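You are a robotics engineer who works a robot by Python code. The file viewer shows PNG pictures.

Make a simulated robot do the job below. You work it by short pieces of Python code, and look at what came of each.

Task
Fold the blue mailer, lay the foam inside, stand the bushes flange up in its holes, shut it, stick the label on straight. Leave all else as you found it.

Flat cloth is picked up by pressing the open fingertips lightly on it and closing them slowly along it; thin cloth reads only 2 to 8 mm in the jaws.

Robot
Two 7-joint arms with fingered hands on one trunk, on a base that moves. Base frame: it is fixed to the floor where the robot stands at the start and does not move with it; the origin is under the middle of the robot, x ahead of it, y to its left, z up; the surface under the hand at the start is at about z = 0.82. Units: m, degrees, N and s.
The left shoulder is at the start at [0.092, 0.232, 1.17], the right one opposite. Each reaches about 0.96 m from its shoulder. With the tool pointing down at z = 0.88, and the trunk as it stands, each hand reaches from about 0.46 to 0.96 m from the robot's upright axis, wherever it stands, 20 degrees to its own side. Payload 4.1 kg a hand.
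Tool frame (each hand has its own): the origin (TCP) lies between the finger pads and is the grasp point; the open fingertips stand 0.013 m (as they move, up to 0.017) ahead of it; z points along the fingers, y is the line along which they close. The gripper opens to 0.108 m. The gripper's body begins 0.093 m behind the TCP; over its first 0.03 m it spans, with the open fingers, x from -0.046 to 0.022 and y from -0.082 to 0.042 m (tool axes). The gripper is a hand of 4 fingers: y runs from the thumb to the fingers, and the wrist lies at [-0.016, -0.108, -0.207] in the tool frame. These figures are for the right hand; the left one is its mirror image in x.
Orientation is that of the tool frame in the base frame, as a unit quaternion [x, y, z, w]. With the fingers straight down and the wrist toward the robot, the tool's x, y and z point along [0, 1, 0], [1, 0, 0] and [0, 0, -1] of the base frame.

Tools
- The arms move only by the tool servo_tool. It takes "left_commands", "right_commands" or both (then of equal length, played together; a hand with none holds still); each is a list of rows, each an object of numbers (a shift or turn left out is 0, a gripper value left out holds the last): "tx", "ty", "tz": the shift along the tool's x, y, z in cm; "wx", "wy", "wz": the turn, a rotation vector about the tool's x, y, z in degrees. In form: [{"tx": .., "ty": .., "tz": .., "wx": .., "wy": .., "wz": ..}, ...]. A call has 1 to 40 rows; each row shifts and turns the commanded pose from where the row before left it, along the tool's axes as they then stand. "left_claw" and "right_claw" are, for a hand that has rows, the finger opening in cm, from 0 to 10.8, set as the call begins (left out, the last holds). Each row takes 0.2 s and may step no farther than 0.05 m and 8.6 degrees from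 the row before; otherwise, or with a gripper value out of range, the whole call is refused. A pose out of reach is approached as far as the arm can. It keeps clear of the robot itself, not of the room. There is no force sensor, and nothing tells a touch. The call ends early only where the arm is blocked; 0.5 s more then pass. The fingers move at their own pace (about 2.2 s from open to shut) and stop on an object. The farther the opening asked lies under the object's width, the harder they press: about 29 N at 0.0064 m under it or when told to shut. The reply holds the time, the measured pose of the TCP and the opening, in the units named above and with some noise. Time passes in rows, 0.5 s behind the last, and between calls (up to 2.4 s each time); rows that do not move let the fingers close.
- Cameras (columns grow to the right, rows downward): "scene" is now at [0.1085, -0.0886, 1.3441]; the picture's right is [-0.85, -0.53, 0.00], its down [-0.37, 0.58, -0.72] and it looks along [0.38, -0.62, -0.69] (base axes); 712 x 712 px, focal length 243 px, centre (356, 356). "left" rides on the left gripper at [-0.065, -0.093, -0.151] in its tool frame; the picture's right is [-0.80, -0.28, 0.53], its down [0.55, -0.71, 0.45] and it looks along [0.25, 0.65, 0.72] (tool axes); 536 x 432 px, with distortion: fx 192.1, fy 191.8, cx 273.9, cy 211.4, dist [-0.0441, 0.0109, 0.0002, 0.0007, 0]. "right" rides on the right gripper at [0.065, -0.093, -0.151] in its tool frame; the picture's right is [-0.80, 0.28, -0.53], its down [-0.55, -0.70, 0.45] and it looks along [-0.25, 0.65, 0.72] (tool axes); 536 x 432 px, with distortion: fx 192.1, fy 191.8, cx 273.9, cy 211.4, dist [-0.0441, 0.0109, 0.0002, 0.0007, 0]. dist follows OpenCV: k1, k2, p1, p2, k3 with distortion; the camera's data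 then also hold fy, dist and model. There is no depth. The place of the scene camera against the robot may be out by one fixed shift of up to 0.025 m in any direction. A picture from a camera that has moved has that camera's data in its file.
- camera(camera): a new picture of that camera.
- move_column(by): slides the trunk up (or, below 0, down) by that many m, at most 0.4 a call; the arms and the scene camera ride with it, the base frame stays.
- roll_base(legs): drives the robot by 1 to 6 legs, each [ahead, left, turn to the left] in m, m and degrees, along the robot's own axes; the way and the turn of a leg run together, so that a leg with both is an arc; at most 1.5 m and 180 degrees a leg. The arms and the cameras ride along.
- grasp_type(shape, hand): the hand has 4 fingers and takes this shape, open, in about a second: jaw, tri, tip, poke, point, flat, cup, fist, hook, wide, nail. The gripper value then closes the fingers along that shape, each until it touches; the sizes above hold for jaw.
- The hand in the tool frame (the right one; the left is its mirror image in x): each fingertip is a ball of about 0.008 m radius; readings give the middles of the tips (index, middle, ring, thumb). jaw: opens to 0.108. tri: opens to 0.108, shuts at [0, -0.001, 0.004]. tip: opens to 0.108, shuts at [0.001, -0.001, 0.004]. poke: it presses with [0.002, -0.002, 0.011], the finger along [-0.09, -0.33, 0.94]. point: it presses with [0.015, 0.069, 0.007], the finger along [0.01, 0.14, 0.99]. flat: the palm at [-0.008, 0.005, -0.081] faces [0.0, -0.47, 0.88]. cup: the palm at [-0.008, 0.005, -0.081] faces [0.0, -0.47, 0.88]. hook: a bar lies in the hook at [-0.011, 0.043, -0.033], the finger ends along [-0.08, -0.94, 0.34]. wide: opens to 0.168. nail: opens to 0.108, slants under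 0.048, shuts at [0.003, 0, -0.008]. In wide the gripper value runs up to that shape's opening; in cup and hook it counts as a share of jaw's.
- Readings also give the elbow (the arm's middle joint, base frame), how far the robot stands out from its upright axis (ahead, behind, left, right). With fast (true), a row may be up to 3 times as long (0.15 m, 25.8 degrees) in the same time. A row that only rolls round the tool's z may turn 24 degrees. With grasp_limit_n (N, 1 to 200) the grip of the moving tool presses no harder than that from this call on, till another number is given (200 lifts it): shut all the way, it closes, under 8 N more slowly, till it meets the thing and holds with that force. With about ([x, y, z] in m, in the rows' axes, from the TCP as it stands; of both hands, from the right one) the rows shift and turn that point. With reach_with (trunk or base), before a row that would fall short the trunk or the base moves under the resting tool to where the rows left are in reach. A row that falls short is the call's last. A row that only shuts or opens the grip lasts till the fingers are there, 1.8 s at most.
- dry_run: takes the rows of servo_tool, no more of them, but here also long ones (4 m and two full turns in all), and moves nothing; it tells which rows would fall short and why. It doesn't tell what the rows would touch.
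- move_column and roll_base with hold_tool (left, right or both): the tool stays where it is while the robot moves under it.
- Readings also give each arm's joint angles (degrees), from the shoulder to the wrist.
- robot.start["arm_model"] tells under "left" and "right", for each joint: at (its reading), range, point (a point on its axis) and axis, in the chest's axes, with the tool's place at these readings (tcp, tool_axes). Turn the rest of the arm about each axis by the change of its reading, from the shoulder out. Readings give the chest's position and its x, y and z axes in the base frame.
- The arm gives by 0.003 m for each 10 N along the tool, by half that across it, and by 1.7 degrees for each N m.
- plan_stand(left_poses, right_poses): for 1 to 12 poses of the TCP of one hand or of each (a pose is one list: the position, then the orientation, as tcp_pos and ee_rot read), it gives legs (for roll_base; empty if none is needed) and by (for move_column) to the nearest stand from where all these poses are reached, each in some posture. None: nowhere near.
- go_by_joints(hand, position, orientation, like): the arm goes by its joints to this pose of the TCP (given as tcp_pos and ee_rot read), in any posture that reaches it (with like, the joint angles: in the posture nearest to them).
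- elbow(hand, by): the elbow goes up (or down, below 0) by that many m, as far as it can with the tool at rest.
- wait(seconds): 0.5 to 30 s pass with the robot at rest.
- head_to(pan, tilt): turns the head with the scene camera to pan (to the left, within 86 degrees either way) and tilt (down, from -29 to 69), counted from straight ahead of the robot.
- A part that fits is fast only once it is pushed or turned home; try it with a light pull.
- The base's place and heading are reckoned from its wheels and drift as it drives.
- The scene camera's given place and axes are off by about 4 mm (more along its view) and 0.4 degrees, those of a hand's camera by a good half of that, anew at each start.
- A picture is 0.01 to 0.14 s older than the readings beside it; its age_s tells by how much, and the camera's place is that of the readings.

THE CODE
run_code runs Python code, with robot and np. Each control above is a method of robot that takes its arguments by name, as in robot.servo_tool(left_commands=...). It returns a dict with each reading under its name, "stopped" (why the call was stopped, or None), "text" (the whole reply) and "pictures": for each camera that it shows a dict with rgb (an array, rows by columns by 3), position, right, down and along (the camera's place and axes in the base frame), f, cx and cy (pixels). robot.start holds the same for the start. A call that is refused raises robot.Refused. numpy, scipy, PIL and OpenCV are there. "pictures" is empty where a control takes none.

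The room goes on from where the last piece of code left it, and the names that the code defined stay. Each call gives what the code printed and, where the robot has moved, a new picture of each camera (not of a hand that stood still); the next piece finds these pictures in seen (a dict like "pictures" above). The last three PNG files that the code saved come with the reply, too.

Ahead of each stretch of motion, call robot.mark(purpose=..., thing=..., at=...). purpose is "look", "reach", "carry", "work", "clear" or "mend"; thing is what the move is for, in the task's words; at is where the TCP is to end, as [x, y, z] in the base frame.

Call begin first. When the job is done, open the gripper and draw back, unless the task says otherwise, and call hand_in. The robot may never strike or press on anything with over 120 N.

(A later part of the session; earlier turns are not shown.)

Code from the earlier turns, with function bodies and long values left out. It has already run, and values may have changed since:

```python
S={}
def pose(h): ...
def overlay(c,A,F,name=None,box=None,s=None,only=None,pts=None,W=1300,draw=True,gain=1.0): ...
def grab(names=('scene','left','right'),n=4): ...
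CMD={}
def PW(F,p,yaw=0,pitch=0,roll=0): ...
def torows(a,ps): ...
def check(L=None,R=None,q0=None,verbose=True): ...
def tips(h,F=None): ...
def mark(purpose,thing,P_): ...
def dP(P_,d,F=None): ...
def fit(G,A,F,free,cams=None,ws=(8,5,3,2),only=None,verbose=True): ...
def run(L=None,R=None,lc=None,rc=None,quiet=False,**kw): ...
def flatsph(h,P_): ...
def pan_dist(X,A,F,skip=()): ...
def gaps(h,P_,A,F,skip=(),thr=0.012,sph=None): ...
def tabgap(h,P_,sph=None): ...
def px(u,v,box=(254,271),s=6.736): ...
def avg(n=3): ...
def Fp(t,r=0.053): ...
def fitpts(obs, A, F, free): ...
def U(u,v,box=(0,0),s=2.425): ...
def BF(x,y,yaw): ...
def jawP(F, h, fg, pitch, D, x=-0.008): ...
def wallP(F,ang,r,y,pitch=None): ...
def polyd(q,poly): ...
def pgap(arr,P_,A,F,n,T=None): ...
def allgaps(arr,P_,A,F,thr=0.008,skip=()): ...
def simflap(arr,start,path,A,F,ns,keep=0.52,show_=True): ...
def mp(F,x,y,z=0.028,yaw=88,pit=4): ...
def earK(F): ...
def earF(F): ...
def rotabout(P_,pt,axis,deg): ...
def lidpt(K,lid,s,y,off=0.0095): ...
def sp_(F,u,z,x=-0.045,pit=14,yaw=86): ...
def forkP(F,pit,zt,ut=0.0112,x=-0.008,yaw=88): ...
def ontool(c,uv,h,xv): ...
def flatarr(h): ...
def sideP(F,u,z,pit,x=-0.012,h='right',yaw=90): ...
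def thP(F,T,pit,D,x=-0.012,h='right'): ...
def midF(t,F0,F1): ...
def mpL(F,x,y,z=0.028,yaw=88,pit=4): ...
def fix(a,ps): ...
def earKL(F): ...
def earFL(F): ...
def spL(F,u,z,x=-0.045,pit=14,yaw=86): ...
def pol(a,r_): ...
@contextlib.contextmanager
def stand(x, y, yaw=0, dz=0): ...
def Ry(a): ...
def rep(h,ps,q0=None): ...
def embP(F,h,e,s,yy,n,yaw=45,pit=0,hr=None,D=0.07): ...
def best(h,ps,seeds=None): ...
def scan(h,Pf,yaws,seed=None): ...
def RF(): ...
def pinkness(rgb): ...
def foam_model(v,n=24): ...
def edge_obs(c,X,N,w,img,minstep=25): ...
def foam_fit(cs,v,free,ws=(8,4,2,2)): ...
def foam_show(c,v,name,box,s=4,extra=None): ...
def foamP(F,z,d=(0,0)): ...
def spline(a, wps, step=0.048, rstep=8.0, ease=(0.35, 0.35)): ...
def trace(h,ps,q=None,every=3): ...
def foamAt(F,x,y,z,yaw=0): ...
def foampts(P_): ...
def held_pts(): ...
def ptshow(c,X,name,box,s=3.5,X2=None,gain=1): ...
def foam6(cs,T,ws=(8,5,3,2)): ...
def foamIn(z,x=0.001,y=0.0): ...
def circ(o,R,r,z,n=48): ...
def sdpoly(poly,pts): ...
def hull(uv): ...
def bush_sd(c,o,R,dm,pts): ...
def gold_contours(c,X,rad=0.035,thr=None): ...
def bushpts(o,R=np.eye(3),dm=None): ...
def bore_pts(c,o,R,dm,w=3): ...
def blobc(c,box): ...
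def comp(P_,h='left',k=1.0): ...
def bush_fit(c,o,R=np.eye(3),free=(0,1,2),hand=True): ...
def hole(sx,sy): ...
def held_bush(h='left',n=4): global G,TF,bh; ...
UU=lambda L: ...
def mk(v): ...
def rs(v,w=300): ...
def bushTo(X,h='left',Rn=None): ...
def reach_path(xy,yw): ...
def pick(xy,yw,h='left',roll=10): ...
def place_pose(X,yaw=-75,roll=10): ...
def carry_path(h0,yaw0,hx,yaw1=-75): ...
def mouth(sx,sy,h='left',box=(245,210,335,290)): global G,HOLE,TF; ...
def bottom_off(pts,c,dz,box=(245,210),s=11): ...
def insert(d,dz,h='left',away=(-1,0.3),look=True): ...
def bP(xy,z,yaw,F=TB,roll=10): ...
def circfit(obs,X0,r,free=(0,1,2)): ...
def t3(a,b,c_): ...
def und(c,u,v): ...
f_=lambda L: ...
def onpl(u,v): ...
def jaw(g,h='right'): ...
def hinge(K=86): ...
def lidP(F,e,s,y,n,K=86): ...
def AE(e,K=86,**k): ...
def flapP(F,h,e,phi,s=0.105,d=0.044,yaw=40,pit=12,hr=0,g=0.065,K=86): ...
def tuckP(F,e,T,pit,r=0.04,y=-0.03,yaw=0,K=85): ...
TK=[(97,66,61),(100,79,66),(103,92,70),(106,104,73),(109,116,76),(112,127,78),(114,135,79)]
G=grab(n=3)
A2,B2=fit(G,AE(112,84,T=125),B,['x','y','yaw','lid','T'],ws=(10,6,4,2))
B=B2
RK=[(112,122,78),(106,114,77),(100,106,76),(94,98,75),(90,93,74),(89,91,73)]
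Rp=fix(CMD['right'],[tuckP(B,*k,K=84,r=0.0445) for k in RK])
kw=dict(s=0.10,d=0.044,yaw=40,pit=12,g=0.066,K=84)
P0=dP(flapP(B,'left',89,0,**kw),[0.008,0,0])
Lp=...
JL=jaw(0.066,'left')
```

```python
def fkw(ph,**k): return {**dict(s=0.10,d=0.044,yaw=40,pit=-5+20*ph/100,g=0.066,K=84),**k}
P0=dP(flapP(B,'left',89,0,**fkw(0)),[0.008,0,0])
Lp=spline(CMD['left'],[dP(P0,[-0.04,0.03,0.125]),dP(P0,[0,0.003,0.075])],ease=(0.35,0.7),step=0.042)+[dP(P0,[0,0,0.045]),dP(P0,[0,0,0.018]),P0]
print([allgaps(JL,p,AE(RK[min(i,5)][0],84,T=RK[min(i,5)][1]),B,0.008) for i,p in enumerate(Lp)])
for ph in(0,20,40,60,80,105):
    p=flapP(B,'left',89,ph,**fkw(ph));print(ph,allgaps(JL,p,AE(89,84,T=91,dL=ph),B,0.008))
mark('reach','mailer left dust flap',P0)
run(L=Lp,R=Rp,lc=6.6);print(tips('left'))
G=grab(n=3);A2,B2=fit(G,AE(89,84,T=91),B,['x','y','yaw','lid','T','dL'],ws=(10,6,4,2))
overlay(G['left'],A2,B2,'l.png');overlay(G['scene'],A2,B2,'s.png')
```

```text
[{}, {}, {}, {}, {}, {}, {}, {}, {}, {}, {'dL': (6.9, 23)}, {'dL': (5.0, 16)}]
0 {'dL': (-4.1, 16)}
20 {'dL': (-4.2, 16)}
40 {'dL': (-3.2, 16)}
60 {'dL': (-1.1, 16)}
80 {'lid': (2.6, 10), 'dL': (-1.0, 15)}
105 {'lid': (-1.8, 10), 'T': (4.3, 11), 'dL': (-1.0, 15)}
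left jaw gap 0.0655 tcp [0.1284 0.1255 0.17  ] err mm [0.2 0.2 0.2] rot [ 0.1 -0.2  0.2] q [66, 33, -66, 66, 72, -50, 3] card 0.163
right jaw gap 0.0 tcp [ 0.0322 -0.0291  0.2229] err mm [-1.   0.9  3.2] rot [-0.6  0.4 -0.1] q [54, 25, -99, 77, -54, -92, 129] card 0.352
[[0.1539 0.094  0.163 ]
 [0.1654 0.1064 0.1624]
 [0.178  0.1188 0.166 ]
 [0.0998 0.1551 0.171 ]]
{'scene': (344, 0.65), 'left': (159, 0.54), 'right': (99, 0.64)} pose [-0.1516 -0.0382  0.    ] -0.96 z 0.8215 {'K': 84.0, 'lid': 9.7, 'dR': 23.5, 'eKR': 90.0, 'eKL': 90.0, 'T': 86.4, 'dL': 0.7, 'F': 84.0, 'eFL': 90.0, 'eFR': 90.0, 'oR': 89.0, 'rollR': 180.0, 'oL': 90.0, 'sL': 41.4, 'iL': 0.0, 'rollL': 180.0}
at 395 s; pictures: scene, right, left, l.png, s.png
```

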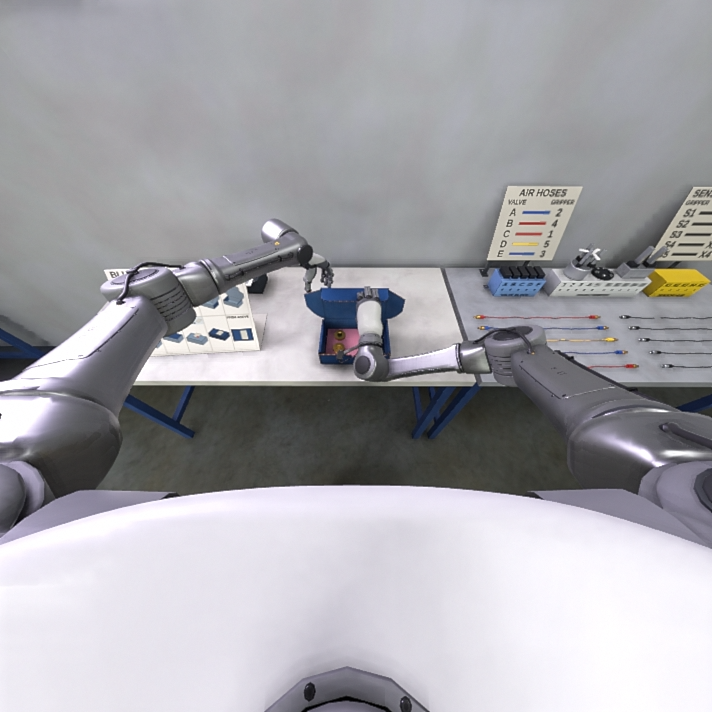

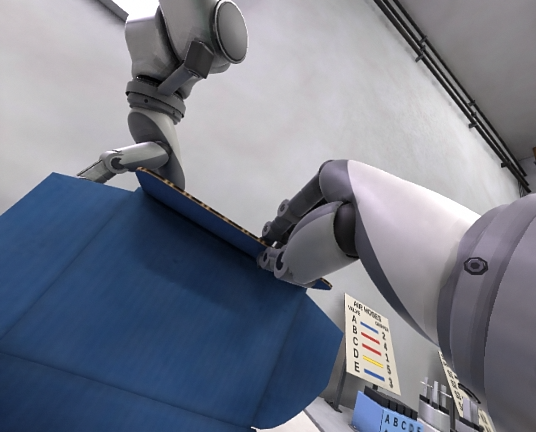

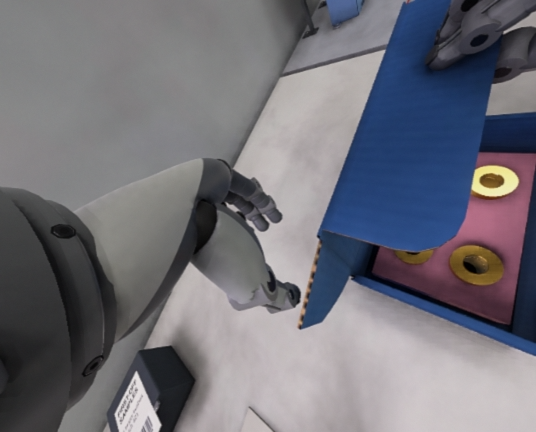

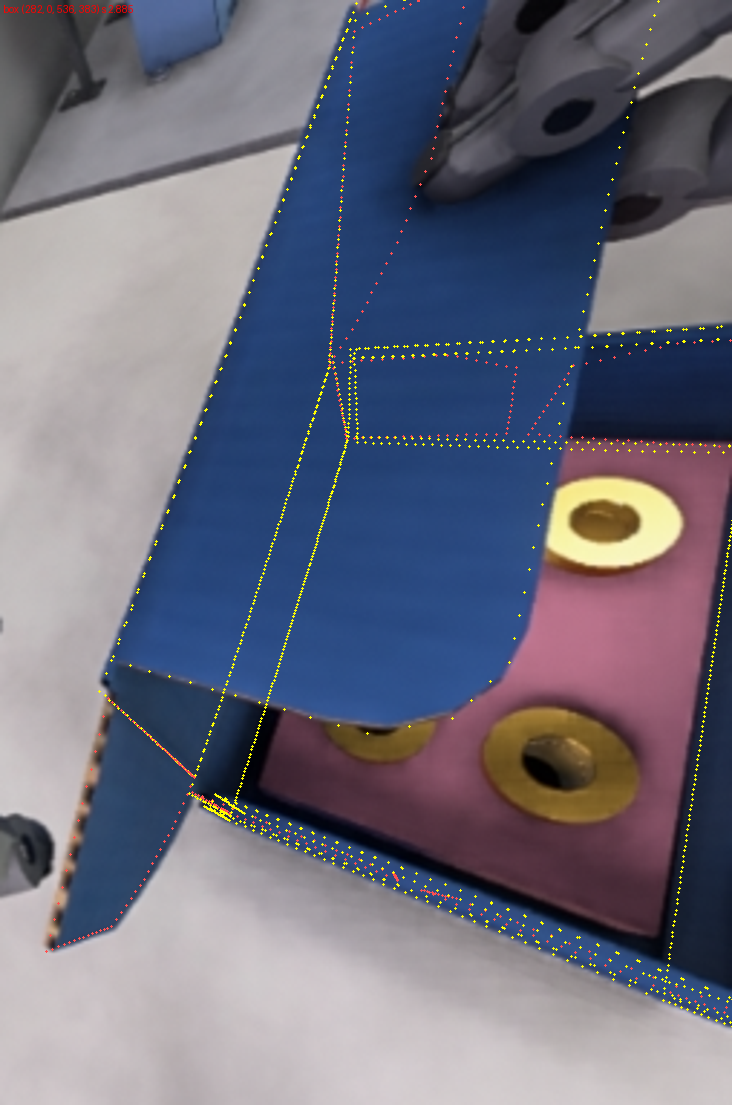

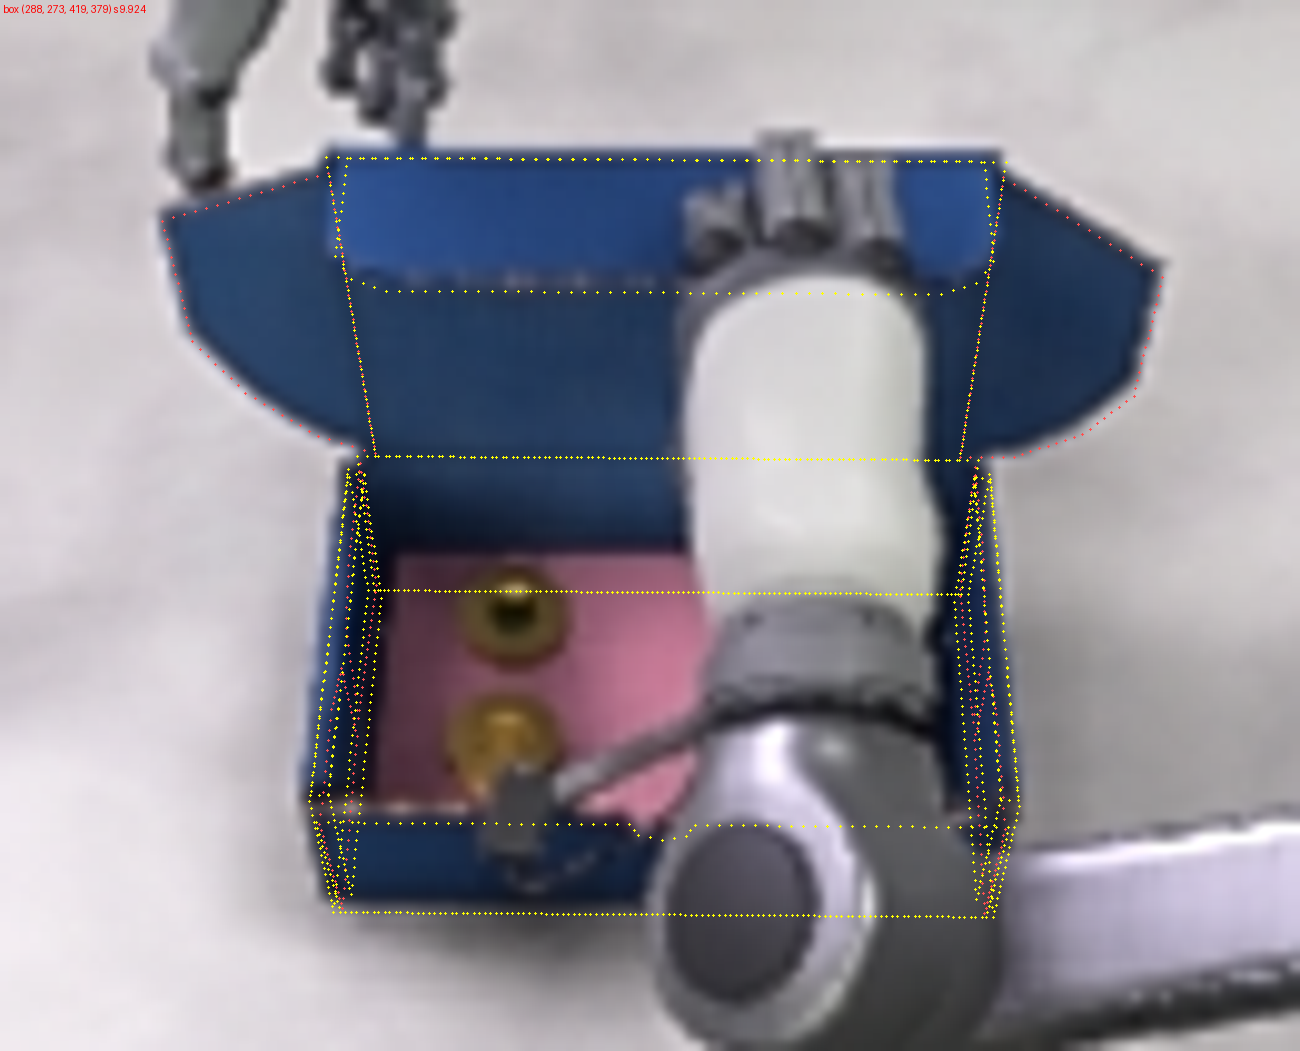

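```python
B=B2
phs=[0,15,30,45,60,75,88,100,110]
Lp=fix(CMD['left'],[flapP(B,'left',86.5,ph,**fkw(ph,yaw=40-6*ph/110)) for ph in phs]);check(L=Lp)
print(allgaps(JL,Lp[-1],AE(86.5,84,T=86,dL=110),B,0.008))
mark('work','mailer left dust flap',Lp[-1])
run(L=Lp);print(tips('left'))
G=grab(n=3);A2,B2=fit(G,AE(86.5,84,T=86,dL=110),B,['x','y','yaw','lid','T','dL'],ws=(10,6,4,2))
overlay(G['left'],A2,B2,'l.png');overlay(G['right'],A2,B2,'r.png')
```

```text
left n 9 err 0.000 margin 49 card 0.168 wall 0.323 table 0.217 q [ 45.  38. -58.  95.  29. -40.  37.]
arm-arm 0.077 at 8
{'lid': (5.2, 10), 'T': (-0.3, 25), 'dL': (-1.0, 15)}
left jaw gap 0.0675 tcp [0.0617 0.0799 0.1827] err mm [-0.8  0.1  0.7] rot [-0.3  0.   0.2] q [45, 39, -57, 95, 29, -40, 37] card 0.220
right jaw gap 0.0 tcp [ 0.0316 -0.0293  0.223 ] err mm [-1.6  0.3  3.3] rot [-0.6  0.3 -0.1] q [54, 25, -99, 77, -54, -92, 129] card 0.353
[[0.0902 0.0514 0.1914]
 [0.1004 0.0649 0.1912]
 [0.1103 0.0794 0.1952]
 [0.0311 0.1065 0.1673]]
{'scene': (343, 0.71), 'left': (128, 0.25), 'right': (96, 0.84)} pose [-0.1531 -0.0392  0.    ] 1.01 z 0.8215 {'K': 84.0, 'lid': 9.7, 'dR': 23.5, 'eKR': 90.0, 'eKL': 90.0, 'T': 87.3, 'dL': 236.2, 'F': 84.0, 'eFL': 90.0, 'eFR': 90.0, 'oR': 89.0, 'rollR': 180.0, 'oL': 90.0, 'sL': 41.4, 'iL': 0.0, 'rollL': 180.0}
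at 398 s; pictures: scene, left, l.png, r.png
```

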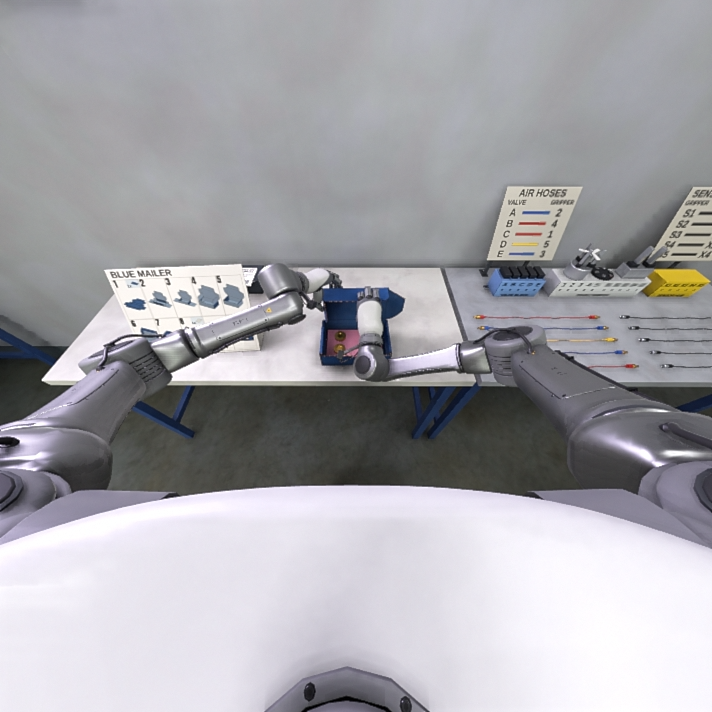

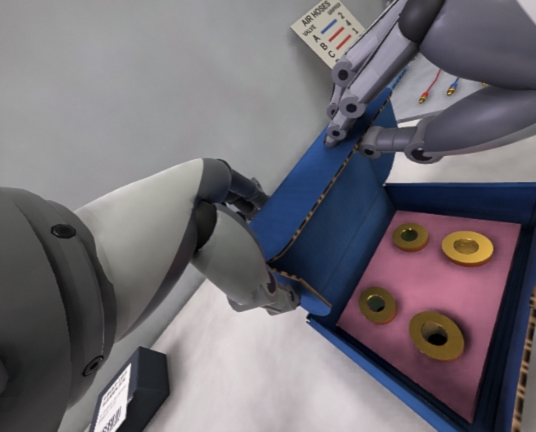

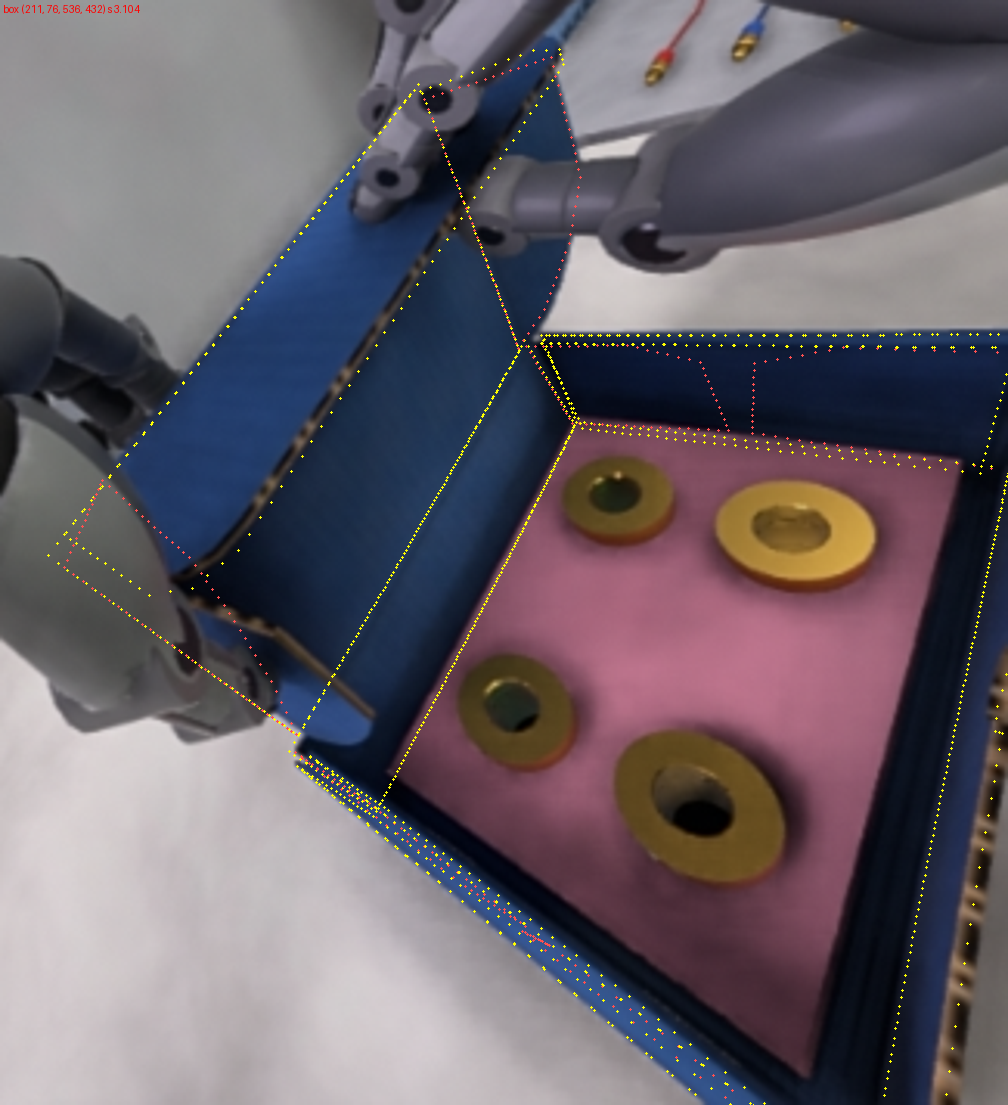

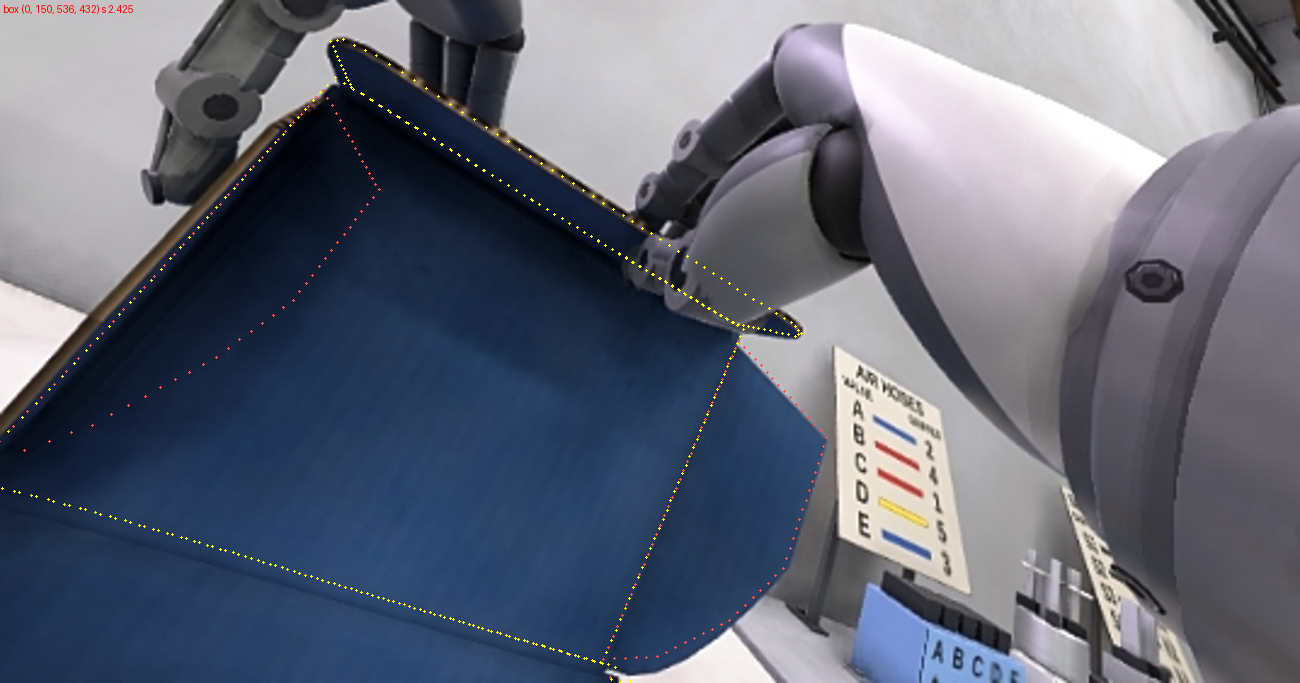

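```python
A2,B=fit(G,AE(86.5,84,T=86,dL=108),B2,['x','y','yaw','lid','T'],ws=(5,3,2))
JR=jaw(0.066,'right')
P0=dP(flapP(B,'right',87,23,**fkw(23,s=0.10)),[0.008,-0.003,0])
R0_=CMD['right']
back=(R0_[0]-R0_[1][:,2]*0.045+[0,0,0.004],R0_[1])
Rp=spline(R0_,[back,PW(B,[-0.02,-0.08,0.275],12,48),PW(B,[0.04,-0.115,0.29],30,18),dP(P0,[-0.005,-0.003,0.085]),dP(P0,[0,0,0.04]),P0],ease=(0.4,0.4))
Le=[flapP(B,'left',86.5,ph,**fkw(ph,yaw=35)) for ph in(98,88,82)]
print(len(Rp));check(L=Le,R=Rp)
print([(i,g) for i,g in enumerate(allgaps(JR,p,AE(87,84,T=65,dL=82),B,0.010) for p in Rp) if g])
```

```text
{'scene': (342, 0.75), 'left': (126, 0.28), 'right': (88, 0.76)} pose [-0.1533 -0.0393  0.    ] 0.84 z 0.8215 {'K': 84.0, 'lid': 9.4, 'dR': 23.5, 'eKR': 90.0, 'eKL': 90.0, 'T': 87.5, 'dL': 108.0, 'F': 84.0, 'eFL': 90.0, 'eFR': 90.0, 'oR': 89.0, 'rollR': 180.0, 'oL': 90.0, 'sL': 41.4, 'iL': 0.0, 'rollL': 180.0}
15
left n 3 err 0.000 margin 48 card 0.205 wall 0.396 table 0.234 q [ 48.  41. -59.  95.  36. -44.  35.]
right n 15 err 0.030 margin 1 card 0.365 wall 0.339 table 0.100 q [  96.   33. -141.   76.   63.    6.   63.]
arm-arm 0.091 at 0
[(13, {'dR': (8.6, 23)}), (14, {'dR': (5.5, 16)})]
at 398 s; pictures: none, as the robot has not moved
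```

```python
trace('right',Rp,every=1)
ext=[flapP(B,'right',87,ph,**fkw(ph,yaw=40-6*ph/110)) for ph in(40,60,80,105)]
print(robot.dry_run(right_commands=torows(CMD['right'],Rp+ext))['text'][:500])
```

```text
0 [-0.14 -0.07  0.23] e 0.000 mg 23 [0.365 0.506 0.1  ] elbow [-0.44 -0.37  0.33] [ 52.  26. -96.  81. -56. -92. 125.]
1 [-0.17 -0.07  0.24] e 0.000 mg 24 [0.391 0.529 0.128] elbow [-0.45 -0.39  0.33] [ 50.  29. -94.  89. -57. -91. 119.]
2 [-0.17 -0.08  0.25] e 0.000 mg 31 [0.416 0.536 0.166] elbow [-0.46 -0.43  0.34] [ 49.  35. -91.  99. -53. -84. 115.]
3 [-0.17 -0.1   0.26] e 0.000 mg 37 [0.435 0.531 0.201] elbow [-0.46 -0.46  0.37] [ 50.  42. -88. 107. -47. -77. 112.]
4 [-0.17 -0.12  0.27] e 0.000 mg 32 [0.452 0.523 0.231] elbow [-0.47 -0.5   0.39] [ 51.  48. -86. 112. -40. -69. 110.]
5 [-0.17 -0.13  0.28] e 0.000 mg 29 [0.463 0.512 0.257] elbow [-0.47 -0.52  0.42] [ 53.  52. -85. 115. -31. -62. 107.]
6 [-0.16 -0.14  0.28] e 0.000 mg 28 [0.465 0.496 0.282] elbow [-0.47 -0.53  0.45] [ 57.  56. -85. 116. -20. -53. 102.]
7 [-0.14 -0.14  0.29] e 0.000 mg 30 [0.464 0.475 0.306] elbow [-0.46 -0.53  0.49] [ 62.  58. -87. 114.  -9. -45.  97.]
8 [-0.13 -0.15  0.29] e 0.000 mg 33 [0.463 0.45  0.331] elbow [-0.45 -0.53  0.53] [ 69.  60. -91. 111.   5. -36.  90.]
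9 [-0.11 -0.16  0.29] e 0.000 mg 38 [0.461 0.421 0.348] elbow [-0.44 -0.51  0.57] [ 78.  59. -98. 106.  21. -28.  81.]
10 [-0.08 -0.16  0.28] e 0.000 mg 37 [0.459 0.386 0.338] elbow [-0.41 -0.47  0.61] [  89.   55. -110.   99.   40.  -19.   70.]
11 [-0.06 -0.17  0.27] e 0.000 mg 13 [0.451 0.353 0.318] elbow [-0.38 -0.39  0.67] [ 104.   43. -134.   89.   69.   -2.   55.]
12 [-0.05 -0.17  0.23] e 0.030 mg 1 [0.425 0.339 0.29 ] elbow [-0.37 -0.33  0.67] [ 106.   33. -146.   81.   66.   10.   66.]
13 [-0.04 -0.17  0.2 ] e 0.000 mg 4 [0.436 0.339 0.245] elbow [-0.36 -0.34  0.63] [ 100.   33. -143.   78.   64.    8.   64.]
14 [-0.04 -0.17  0.17] e 0.000 mg 6 [0.435 0.339 0.222] elbow [-0.36 -0.34  0.61] [  96.   33. -141.   76.   63.    6.   63.]
every row is in reach
right fingertips at the last pose, as now bent (base frame): [[0.322, -0.689, 1.001], [0.329, -0.705, 1.002], [0.333, -0.723, 1.006], [0.312, -0.7, 0.998]]
at 398 s; pictures: scene
```

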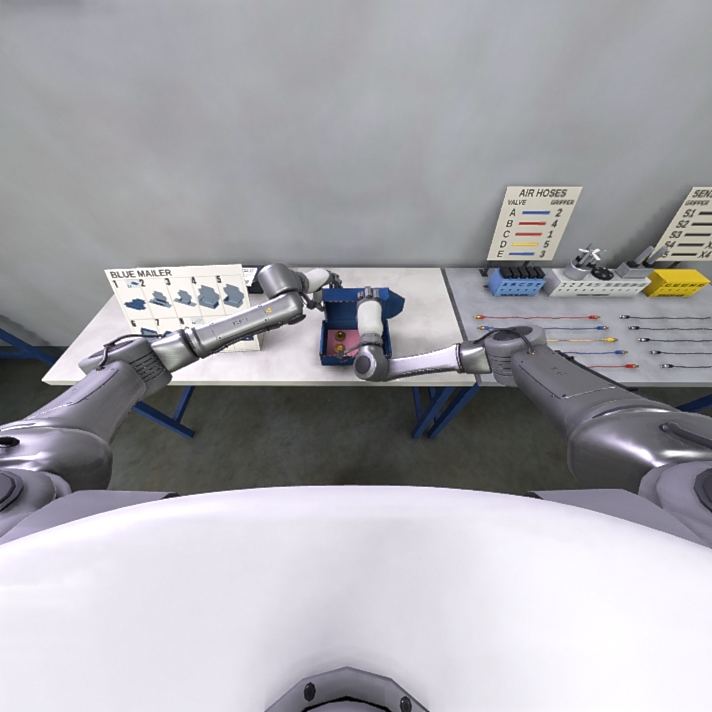

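```python
mark('reach','mailer right dust flap',P0)
run(L=Le,R=[R0_]*3+Rp[:-3],rc=6.6)
G=grab(n=3);A2,B2=fit(G,AE(90,84,T=65,dL=82),B,['x','y','yaw','lid','T','dR'],ws=(10,6,4,2))
overlay(G['left'],A2,B2,'l.png');overlay(G['right'],A2,B2,'r.png')
```

```text
left jaw gap 0.0661 tcp [0.0678 0.1002 0.1787] err mm [ 2.3 -0.1  0.3] rot [-0.2 -0.1  0.2] q [48, 41, -60, 95, 36, -43, 36] card 0.207
right jaw gap 0.0647 tcp [ 0.0968 -0.1301  0.2657] err mm [ 1.1  1.4 -0.7] rot [-0.2  0.   0.1] q [104, 43, -137, 85, 32, 3, 92] card 0.450
{'scene': (446, 0.65), 'left': (226, 0.48), 'right': (266, 0.36)} pose [-0.1529 -0.0391  0.    ] 0.76 z 0.8215 {'K': 84.0, 'lid': 8.7, 'dR': 22.8, 'eKR': 90.0, 'eKL': 90.0, 'T': 61.2, 'dL': 82.0, 'F': 84.0, 'eFL': 90.0, 'eFR': 90.0, 'oR': 89.0, 'rollR': 180.0, 'oL': 90.0, 'sL': 41.4, 'iL': 0.0, 'rollL': 180.0}
at 402 s; pictures: scene, right, left, l.png, r.png
```

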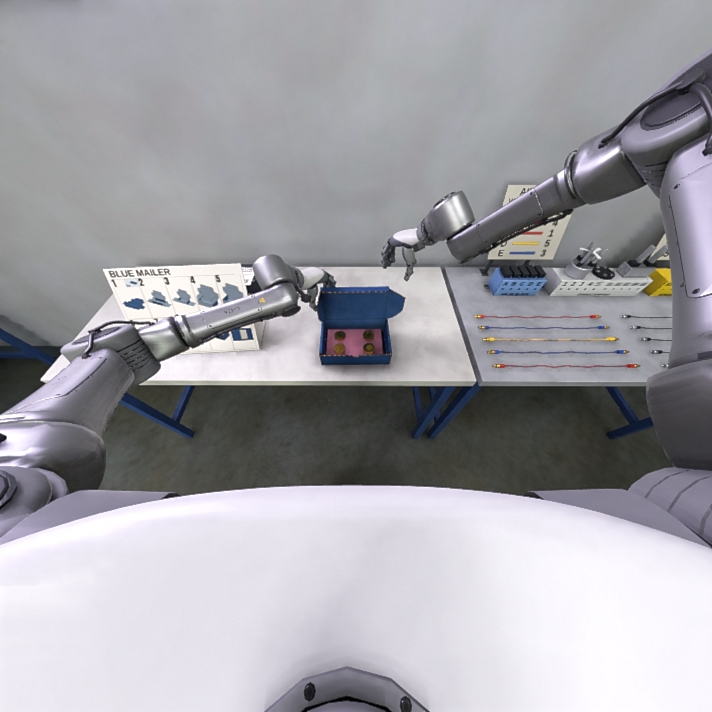

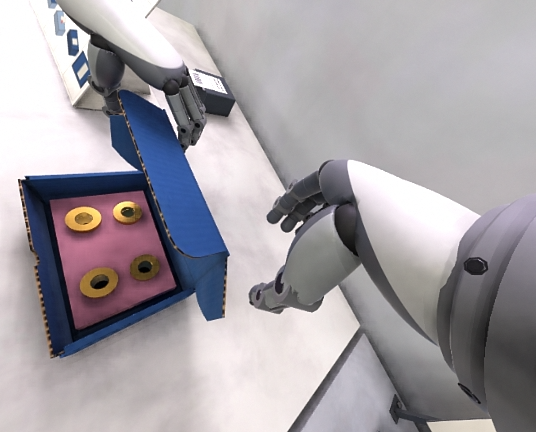

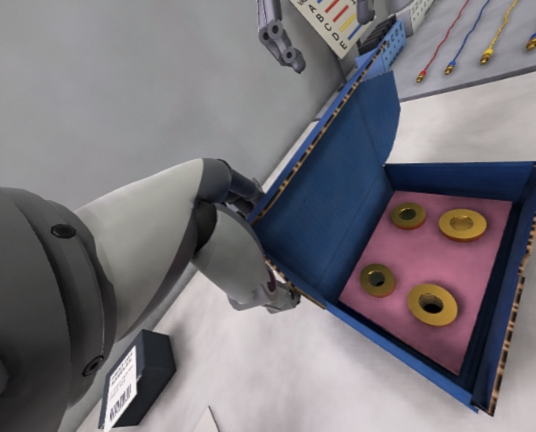

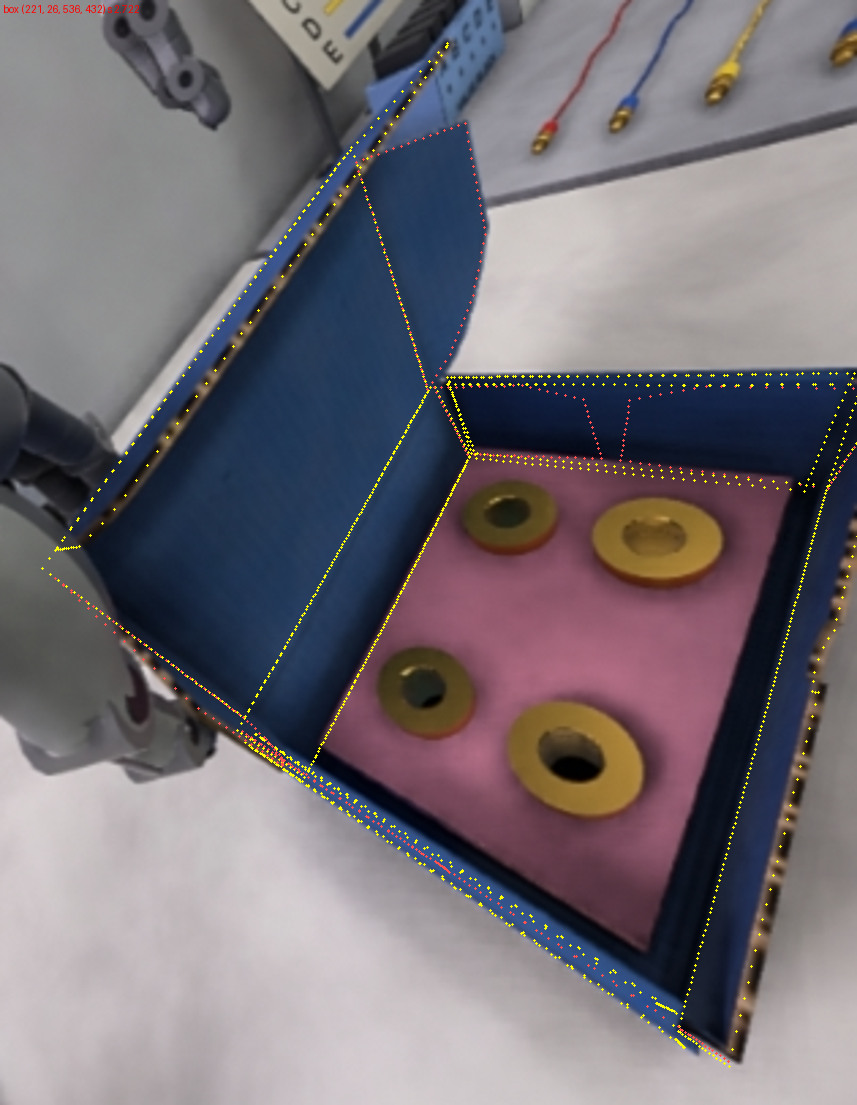

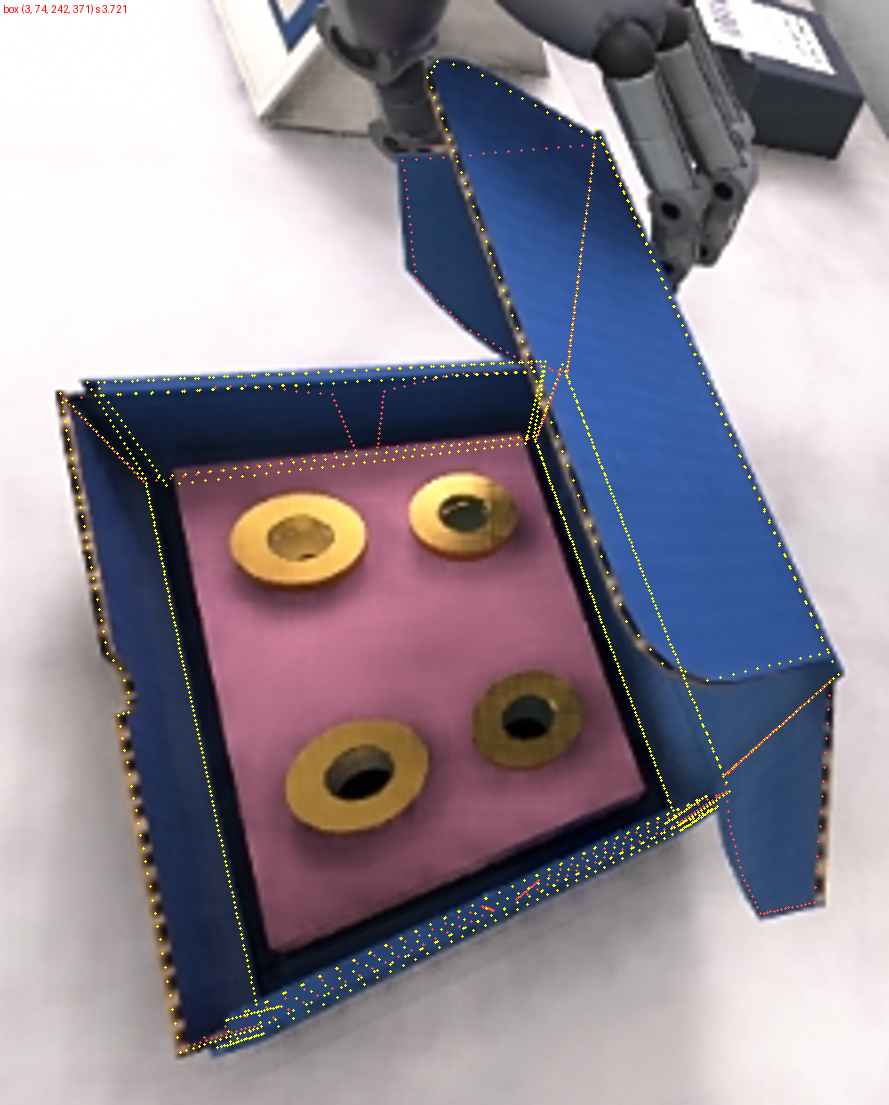

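```python
B=B2
phs=[23,36,50,64,77,89,98,104]
Rq=Rp[-3:]+[flapP(B,'right',86.5,ph,**fkw(ph,yaw=40-5*ph/104,s=0.098)) for ph in phs]
Lq=[CMD['left']]*(len(Rq)-4)+[flapP(B,'left',86.5,ph,**fkw(ph,yaw=35)) for ph in(87,93,99,103)]
Rq2=fix(CMD['right'],Rq);print(len(Rq),len(Rq2));Lq=[CMD['left']]*(len(Rq2)-len(Rq))+Lq
check(L=Lq,R=Rq2)
mark('work','mailer right dust flap',Rq2[-1])
run(L=Lq,R=Rq2);print(tips('left'),tips('right'))
G=grab(n=3);A2,B2=fit(G,AE(86.5,84,T=61,dL=103,dR=104),B,['x','y','yaw','lid','T'],ws=(8,5,3,2))
overlay(G['left'],A2,B2,'l.png');overlay(G['right'],A2,B2,'r.png')
```

```text
11 11
left n 11 err 0.000 margin 47 card 0.209 wall 0.398 table 0.234 q [ 45.  40. -58.  97.  29. -42.  38.]
right n 11 err 0.000 margin 5 card 0.412 wall 0.340 table 0.221 q [ 69.  48. -96.  92.  10. -21.  83.]
arm-arm 0.095 at 10
left jaw gap 0.067 tcp [0.0634 0.085  0.1809] err mm [ 1.5  0.4 -0.2] rot [-0.3  0.   0.4] q [45, 40, -58, 96, 29, -41, 38] card 0.219
right jaw gap 0.0671 tcp [ 0.0627 -0.0864  0.1791] err mm [ 0.7 -2.6 -0.1] rot [-0.1 -0.  -0.4] q [70, 48, -100, 89, 5, -19, 90] card 0.415
[[0.0915 0.0558 0.1886]
 [0.1019 0.0691 0.1884]
 [0.1123 0.0834 0.1925]
 [0.0334 0.1111 0.1664]] [[ 0.0902 -0.0559  0.1855]
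 [ 0.1015 -0.0718  0.1866]
 [ 0.1112 -0.0862  0.1902]
 [ 0.0329 -0.1144  0.1639]]
{'scene': (514, 0.77), 'left': (111, 0.42), 'right': (138, 0.45)} pose [-0.1529 -0.0382  0.    ] 0.41 z 0.8215 {'K': 84.0, 'lid': 16.3, 'dR': 104.0, 'eKR': 90.0, 'eKL': 90.0, 'T': 58.5, 'dL': 103.0, 'F': 84.0, 'eFL': 90.0, 'eFR': 90.0, 'oR': 89.0, 'rollR': 180.0, 'oL': 90.0, 'sL': 41.4, 'iL': 0.0, 'rollL': 180.0}
at 405 s; pictures: scene, right, left, l.png, r.png
```

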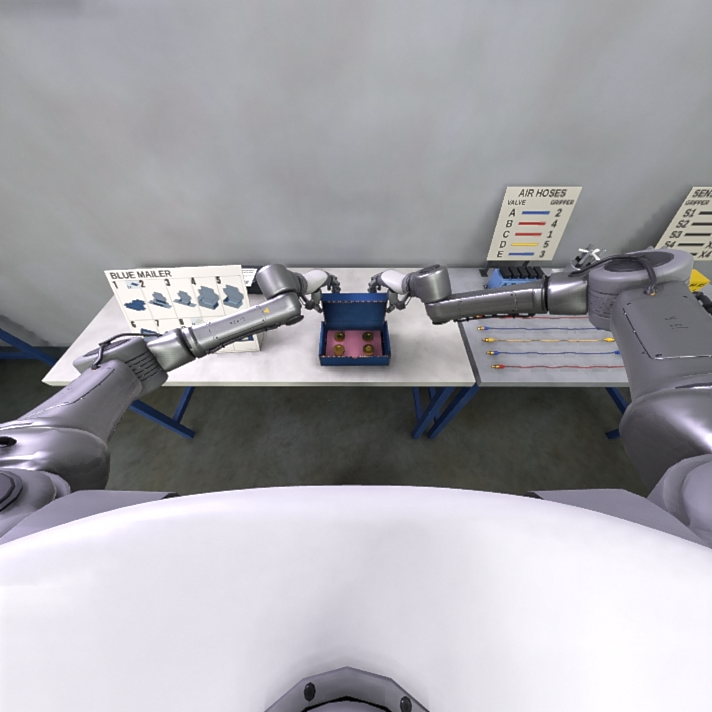

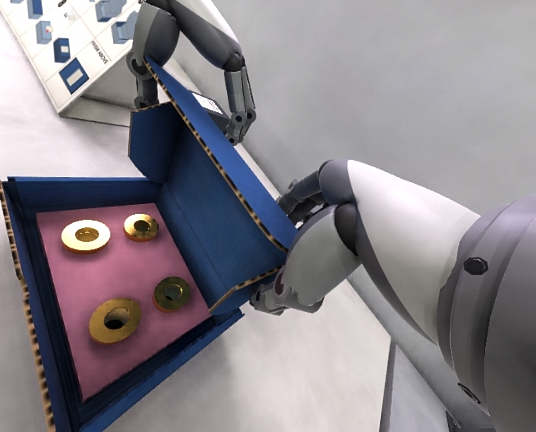

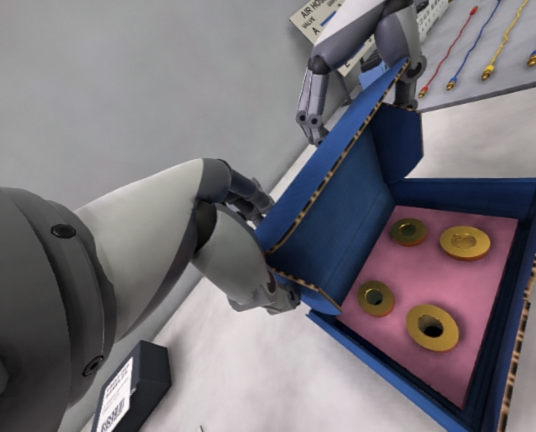

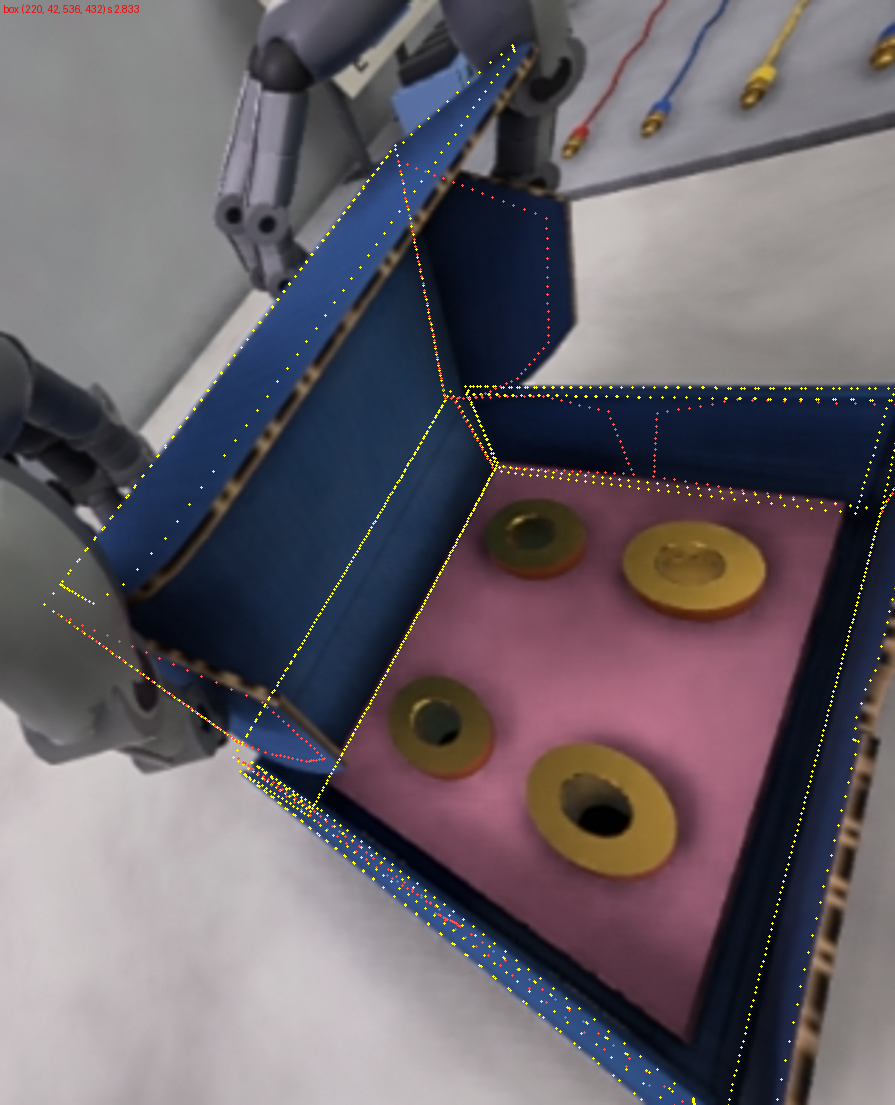

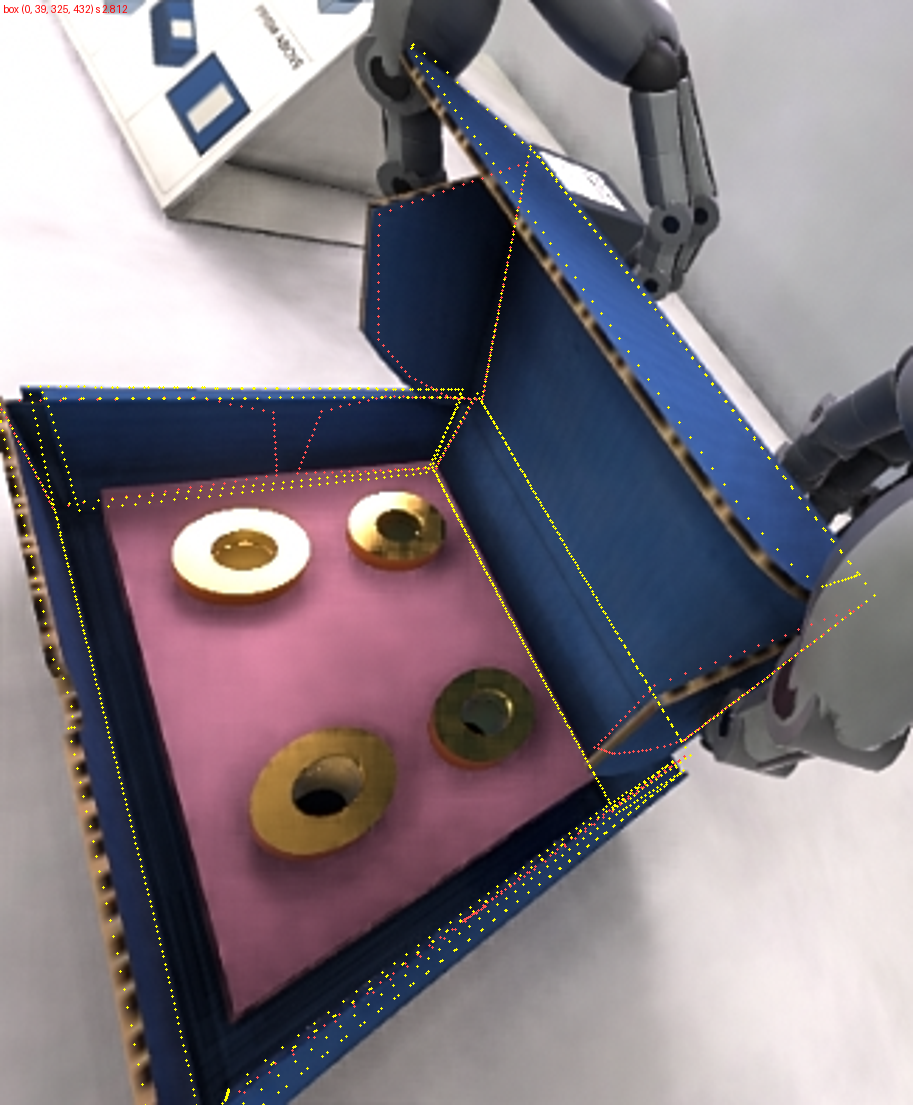

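```python
A2,B2=fit(G,AE(82,90,T=61,dL=100,dR=98),B,['x','y','yaw','lid','T','K'],ws=(6,4,3,2),cams=['left','right'])
cl,cr=G['left'],G['right'];bl=(220,42);br=(0,39)
A2=fitpts([(cl,'dR',0.2676,-0.1682,0.0,*U(570,198,bl,2.833)),(cl,'dR',0.2091,-0.1682,0.0,*U(577,322,bl,2.833)),(cr,'dR',0.2676,-0.1682,0,*U(662,700,br,2.812)),(cr,'dR',0.2091,-0.1682,0,*U(590,762,br,2.812)),
 (cr,'dL',0.2676,0.1682,0,*U(368,205,br,2.812)),(cr,'dL',0.2091,0.1682,0,*U(360,328,br,2.812)),(cl,'dL',0.2676,0.1682,0,*U(280,698,bl,2.833)),(cl,'dL',0.2091,0.1682,0,*U(343,760,bl,2.833))],A2,B2,['dL','dR'])
overlay(G['left'],A2,B2,'l.png');overlay(G['right'],A2,B2,'r.png')
for h in('left','right'): print(h,allgaps(jaw(0.067,h),pose(h),A2,B2,0.02))
```

```text
{'left': (141, 0.44), 'right': (176, 0.64)} pose [-0.1529 -0.0385  0.    ] 0.28 z 0.8215 {'K': 88.6, 'lid': 10.8, 'dR': 98.0, 'eKR': 90.0, 'eKL': 90.0, 'T': 61.8, 'dL': 100.0, 'F': 84.0, 'eFL': 90.0, 'eFR': 90.0, 'oR': 89.0, 'rollR': 180.0, 'oL': 90.0, 'sL': 41.4, 'iL': 0.0, 'rollL': 180.0}
{'dL': 103.7, 'dR': 99.6} [-1.3  1.8 -3.4  3.4 -3.4  3.2 -0.4  2.6  0.8  1.8  3.   3.5 -3.1  1.5 -2.6  0.5]
left {'lid': (18.3, 15), 'T': (-2.9, 25), 'dL': (-3.7, 15)}
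right {'lid': (17.5, 15), 'T': (-0.4, 25), 'dR': (-3.8, 15)}
at 405 s; pictures: l.png, r.png
```

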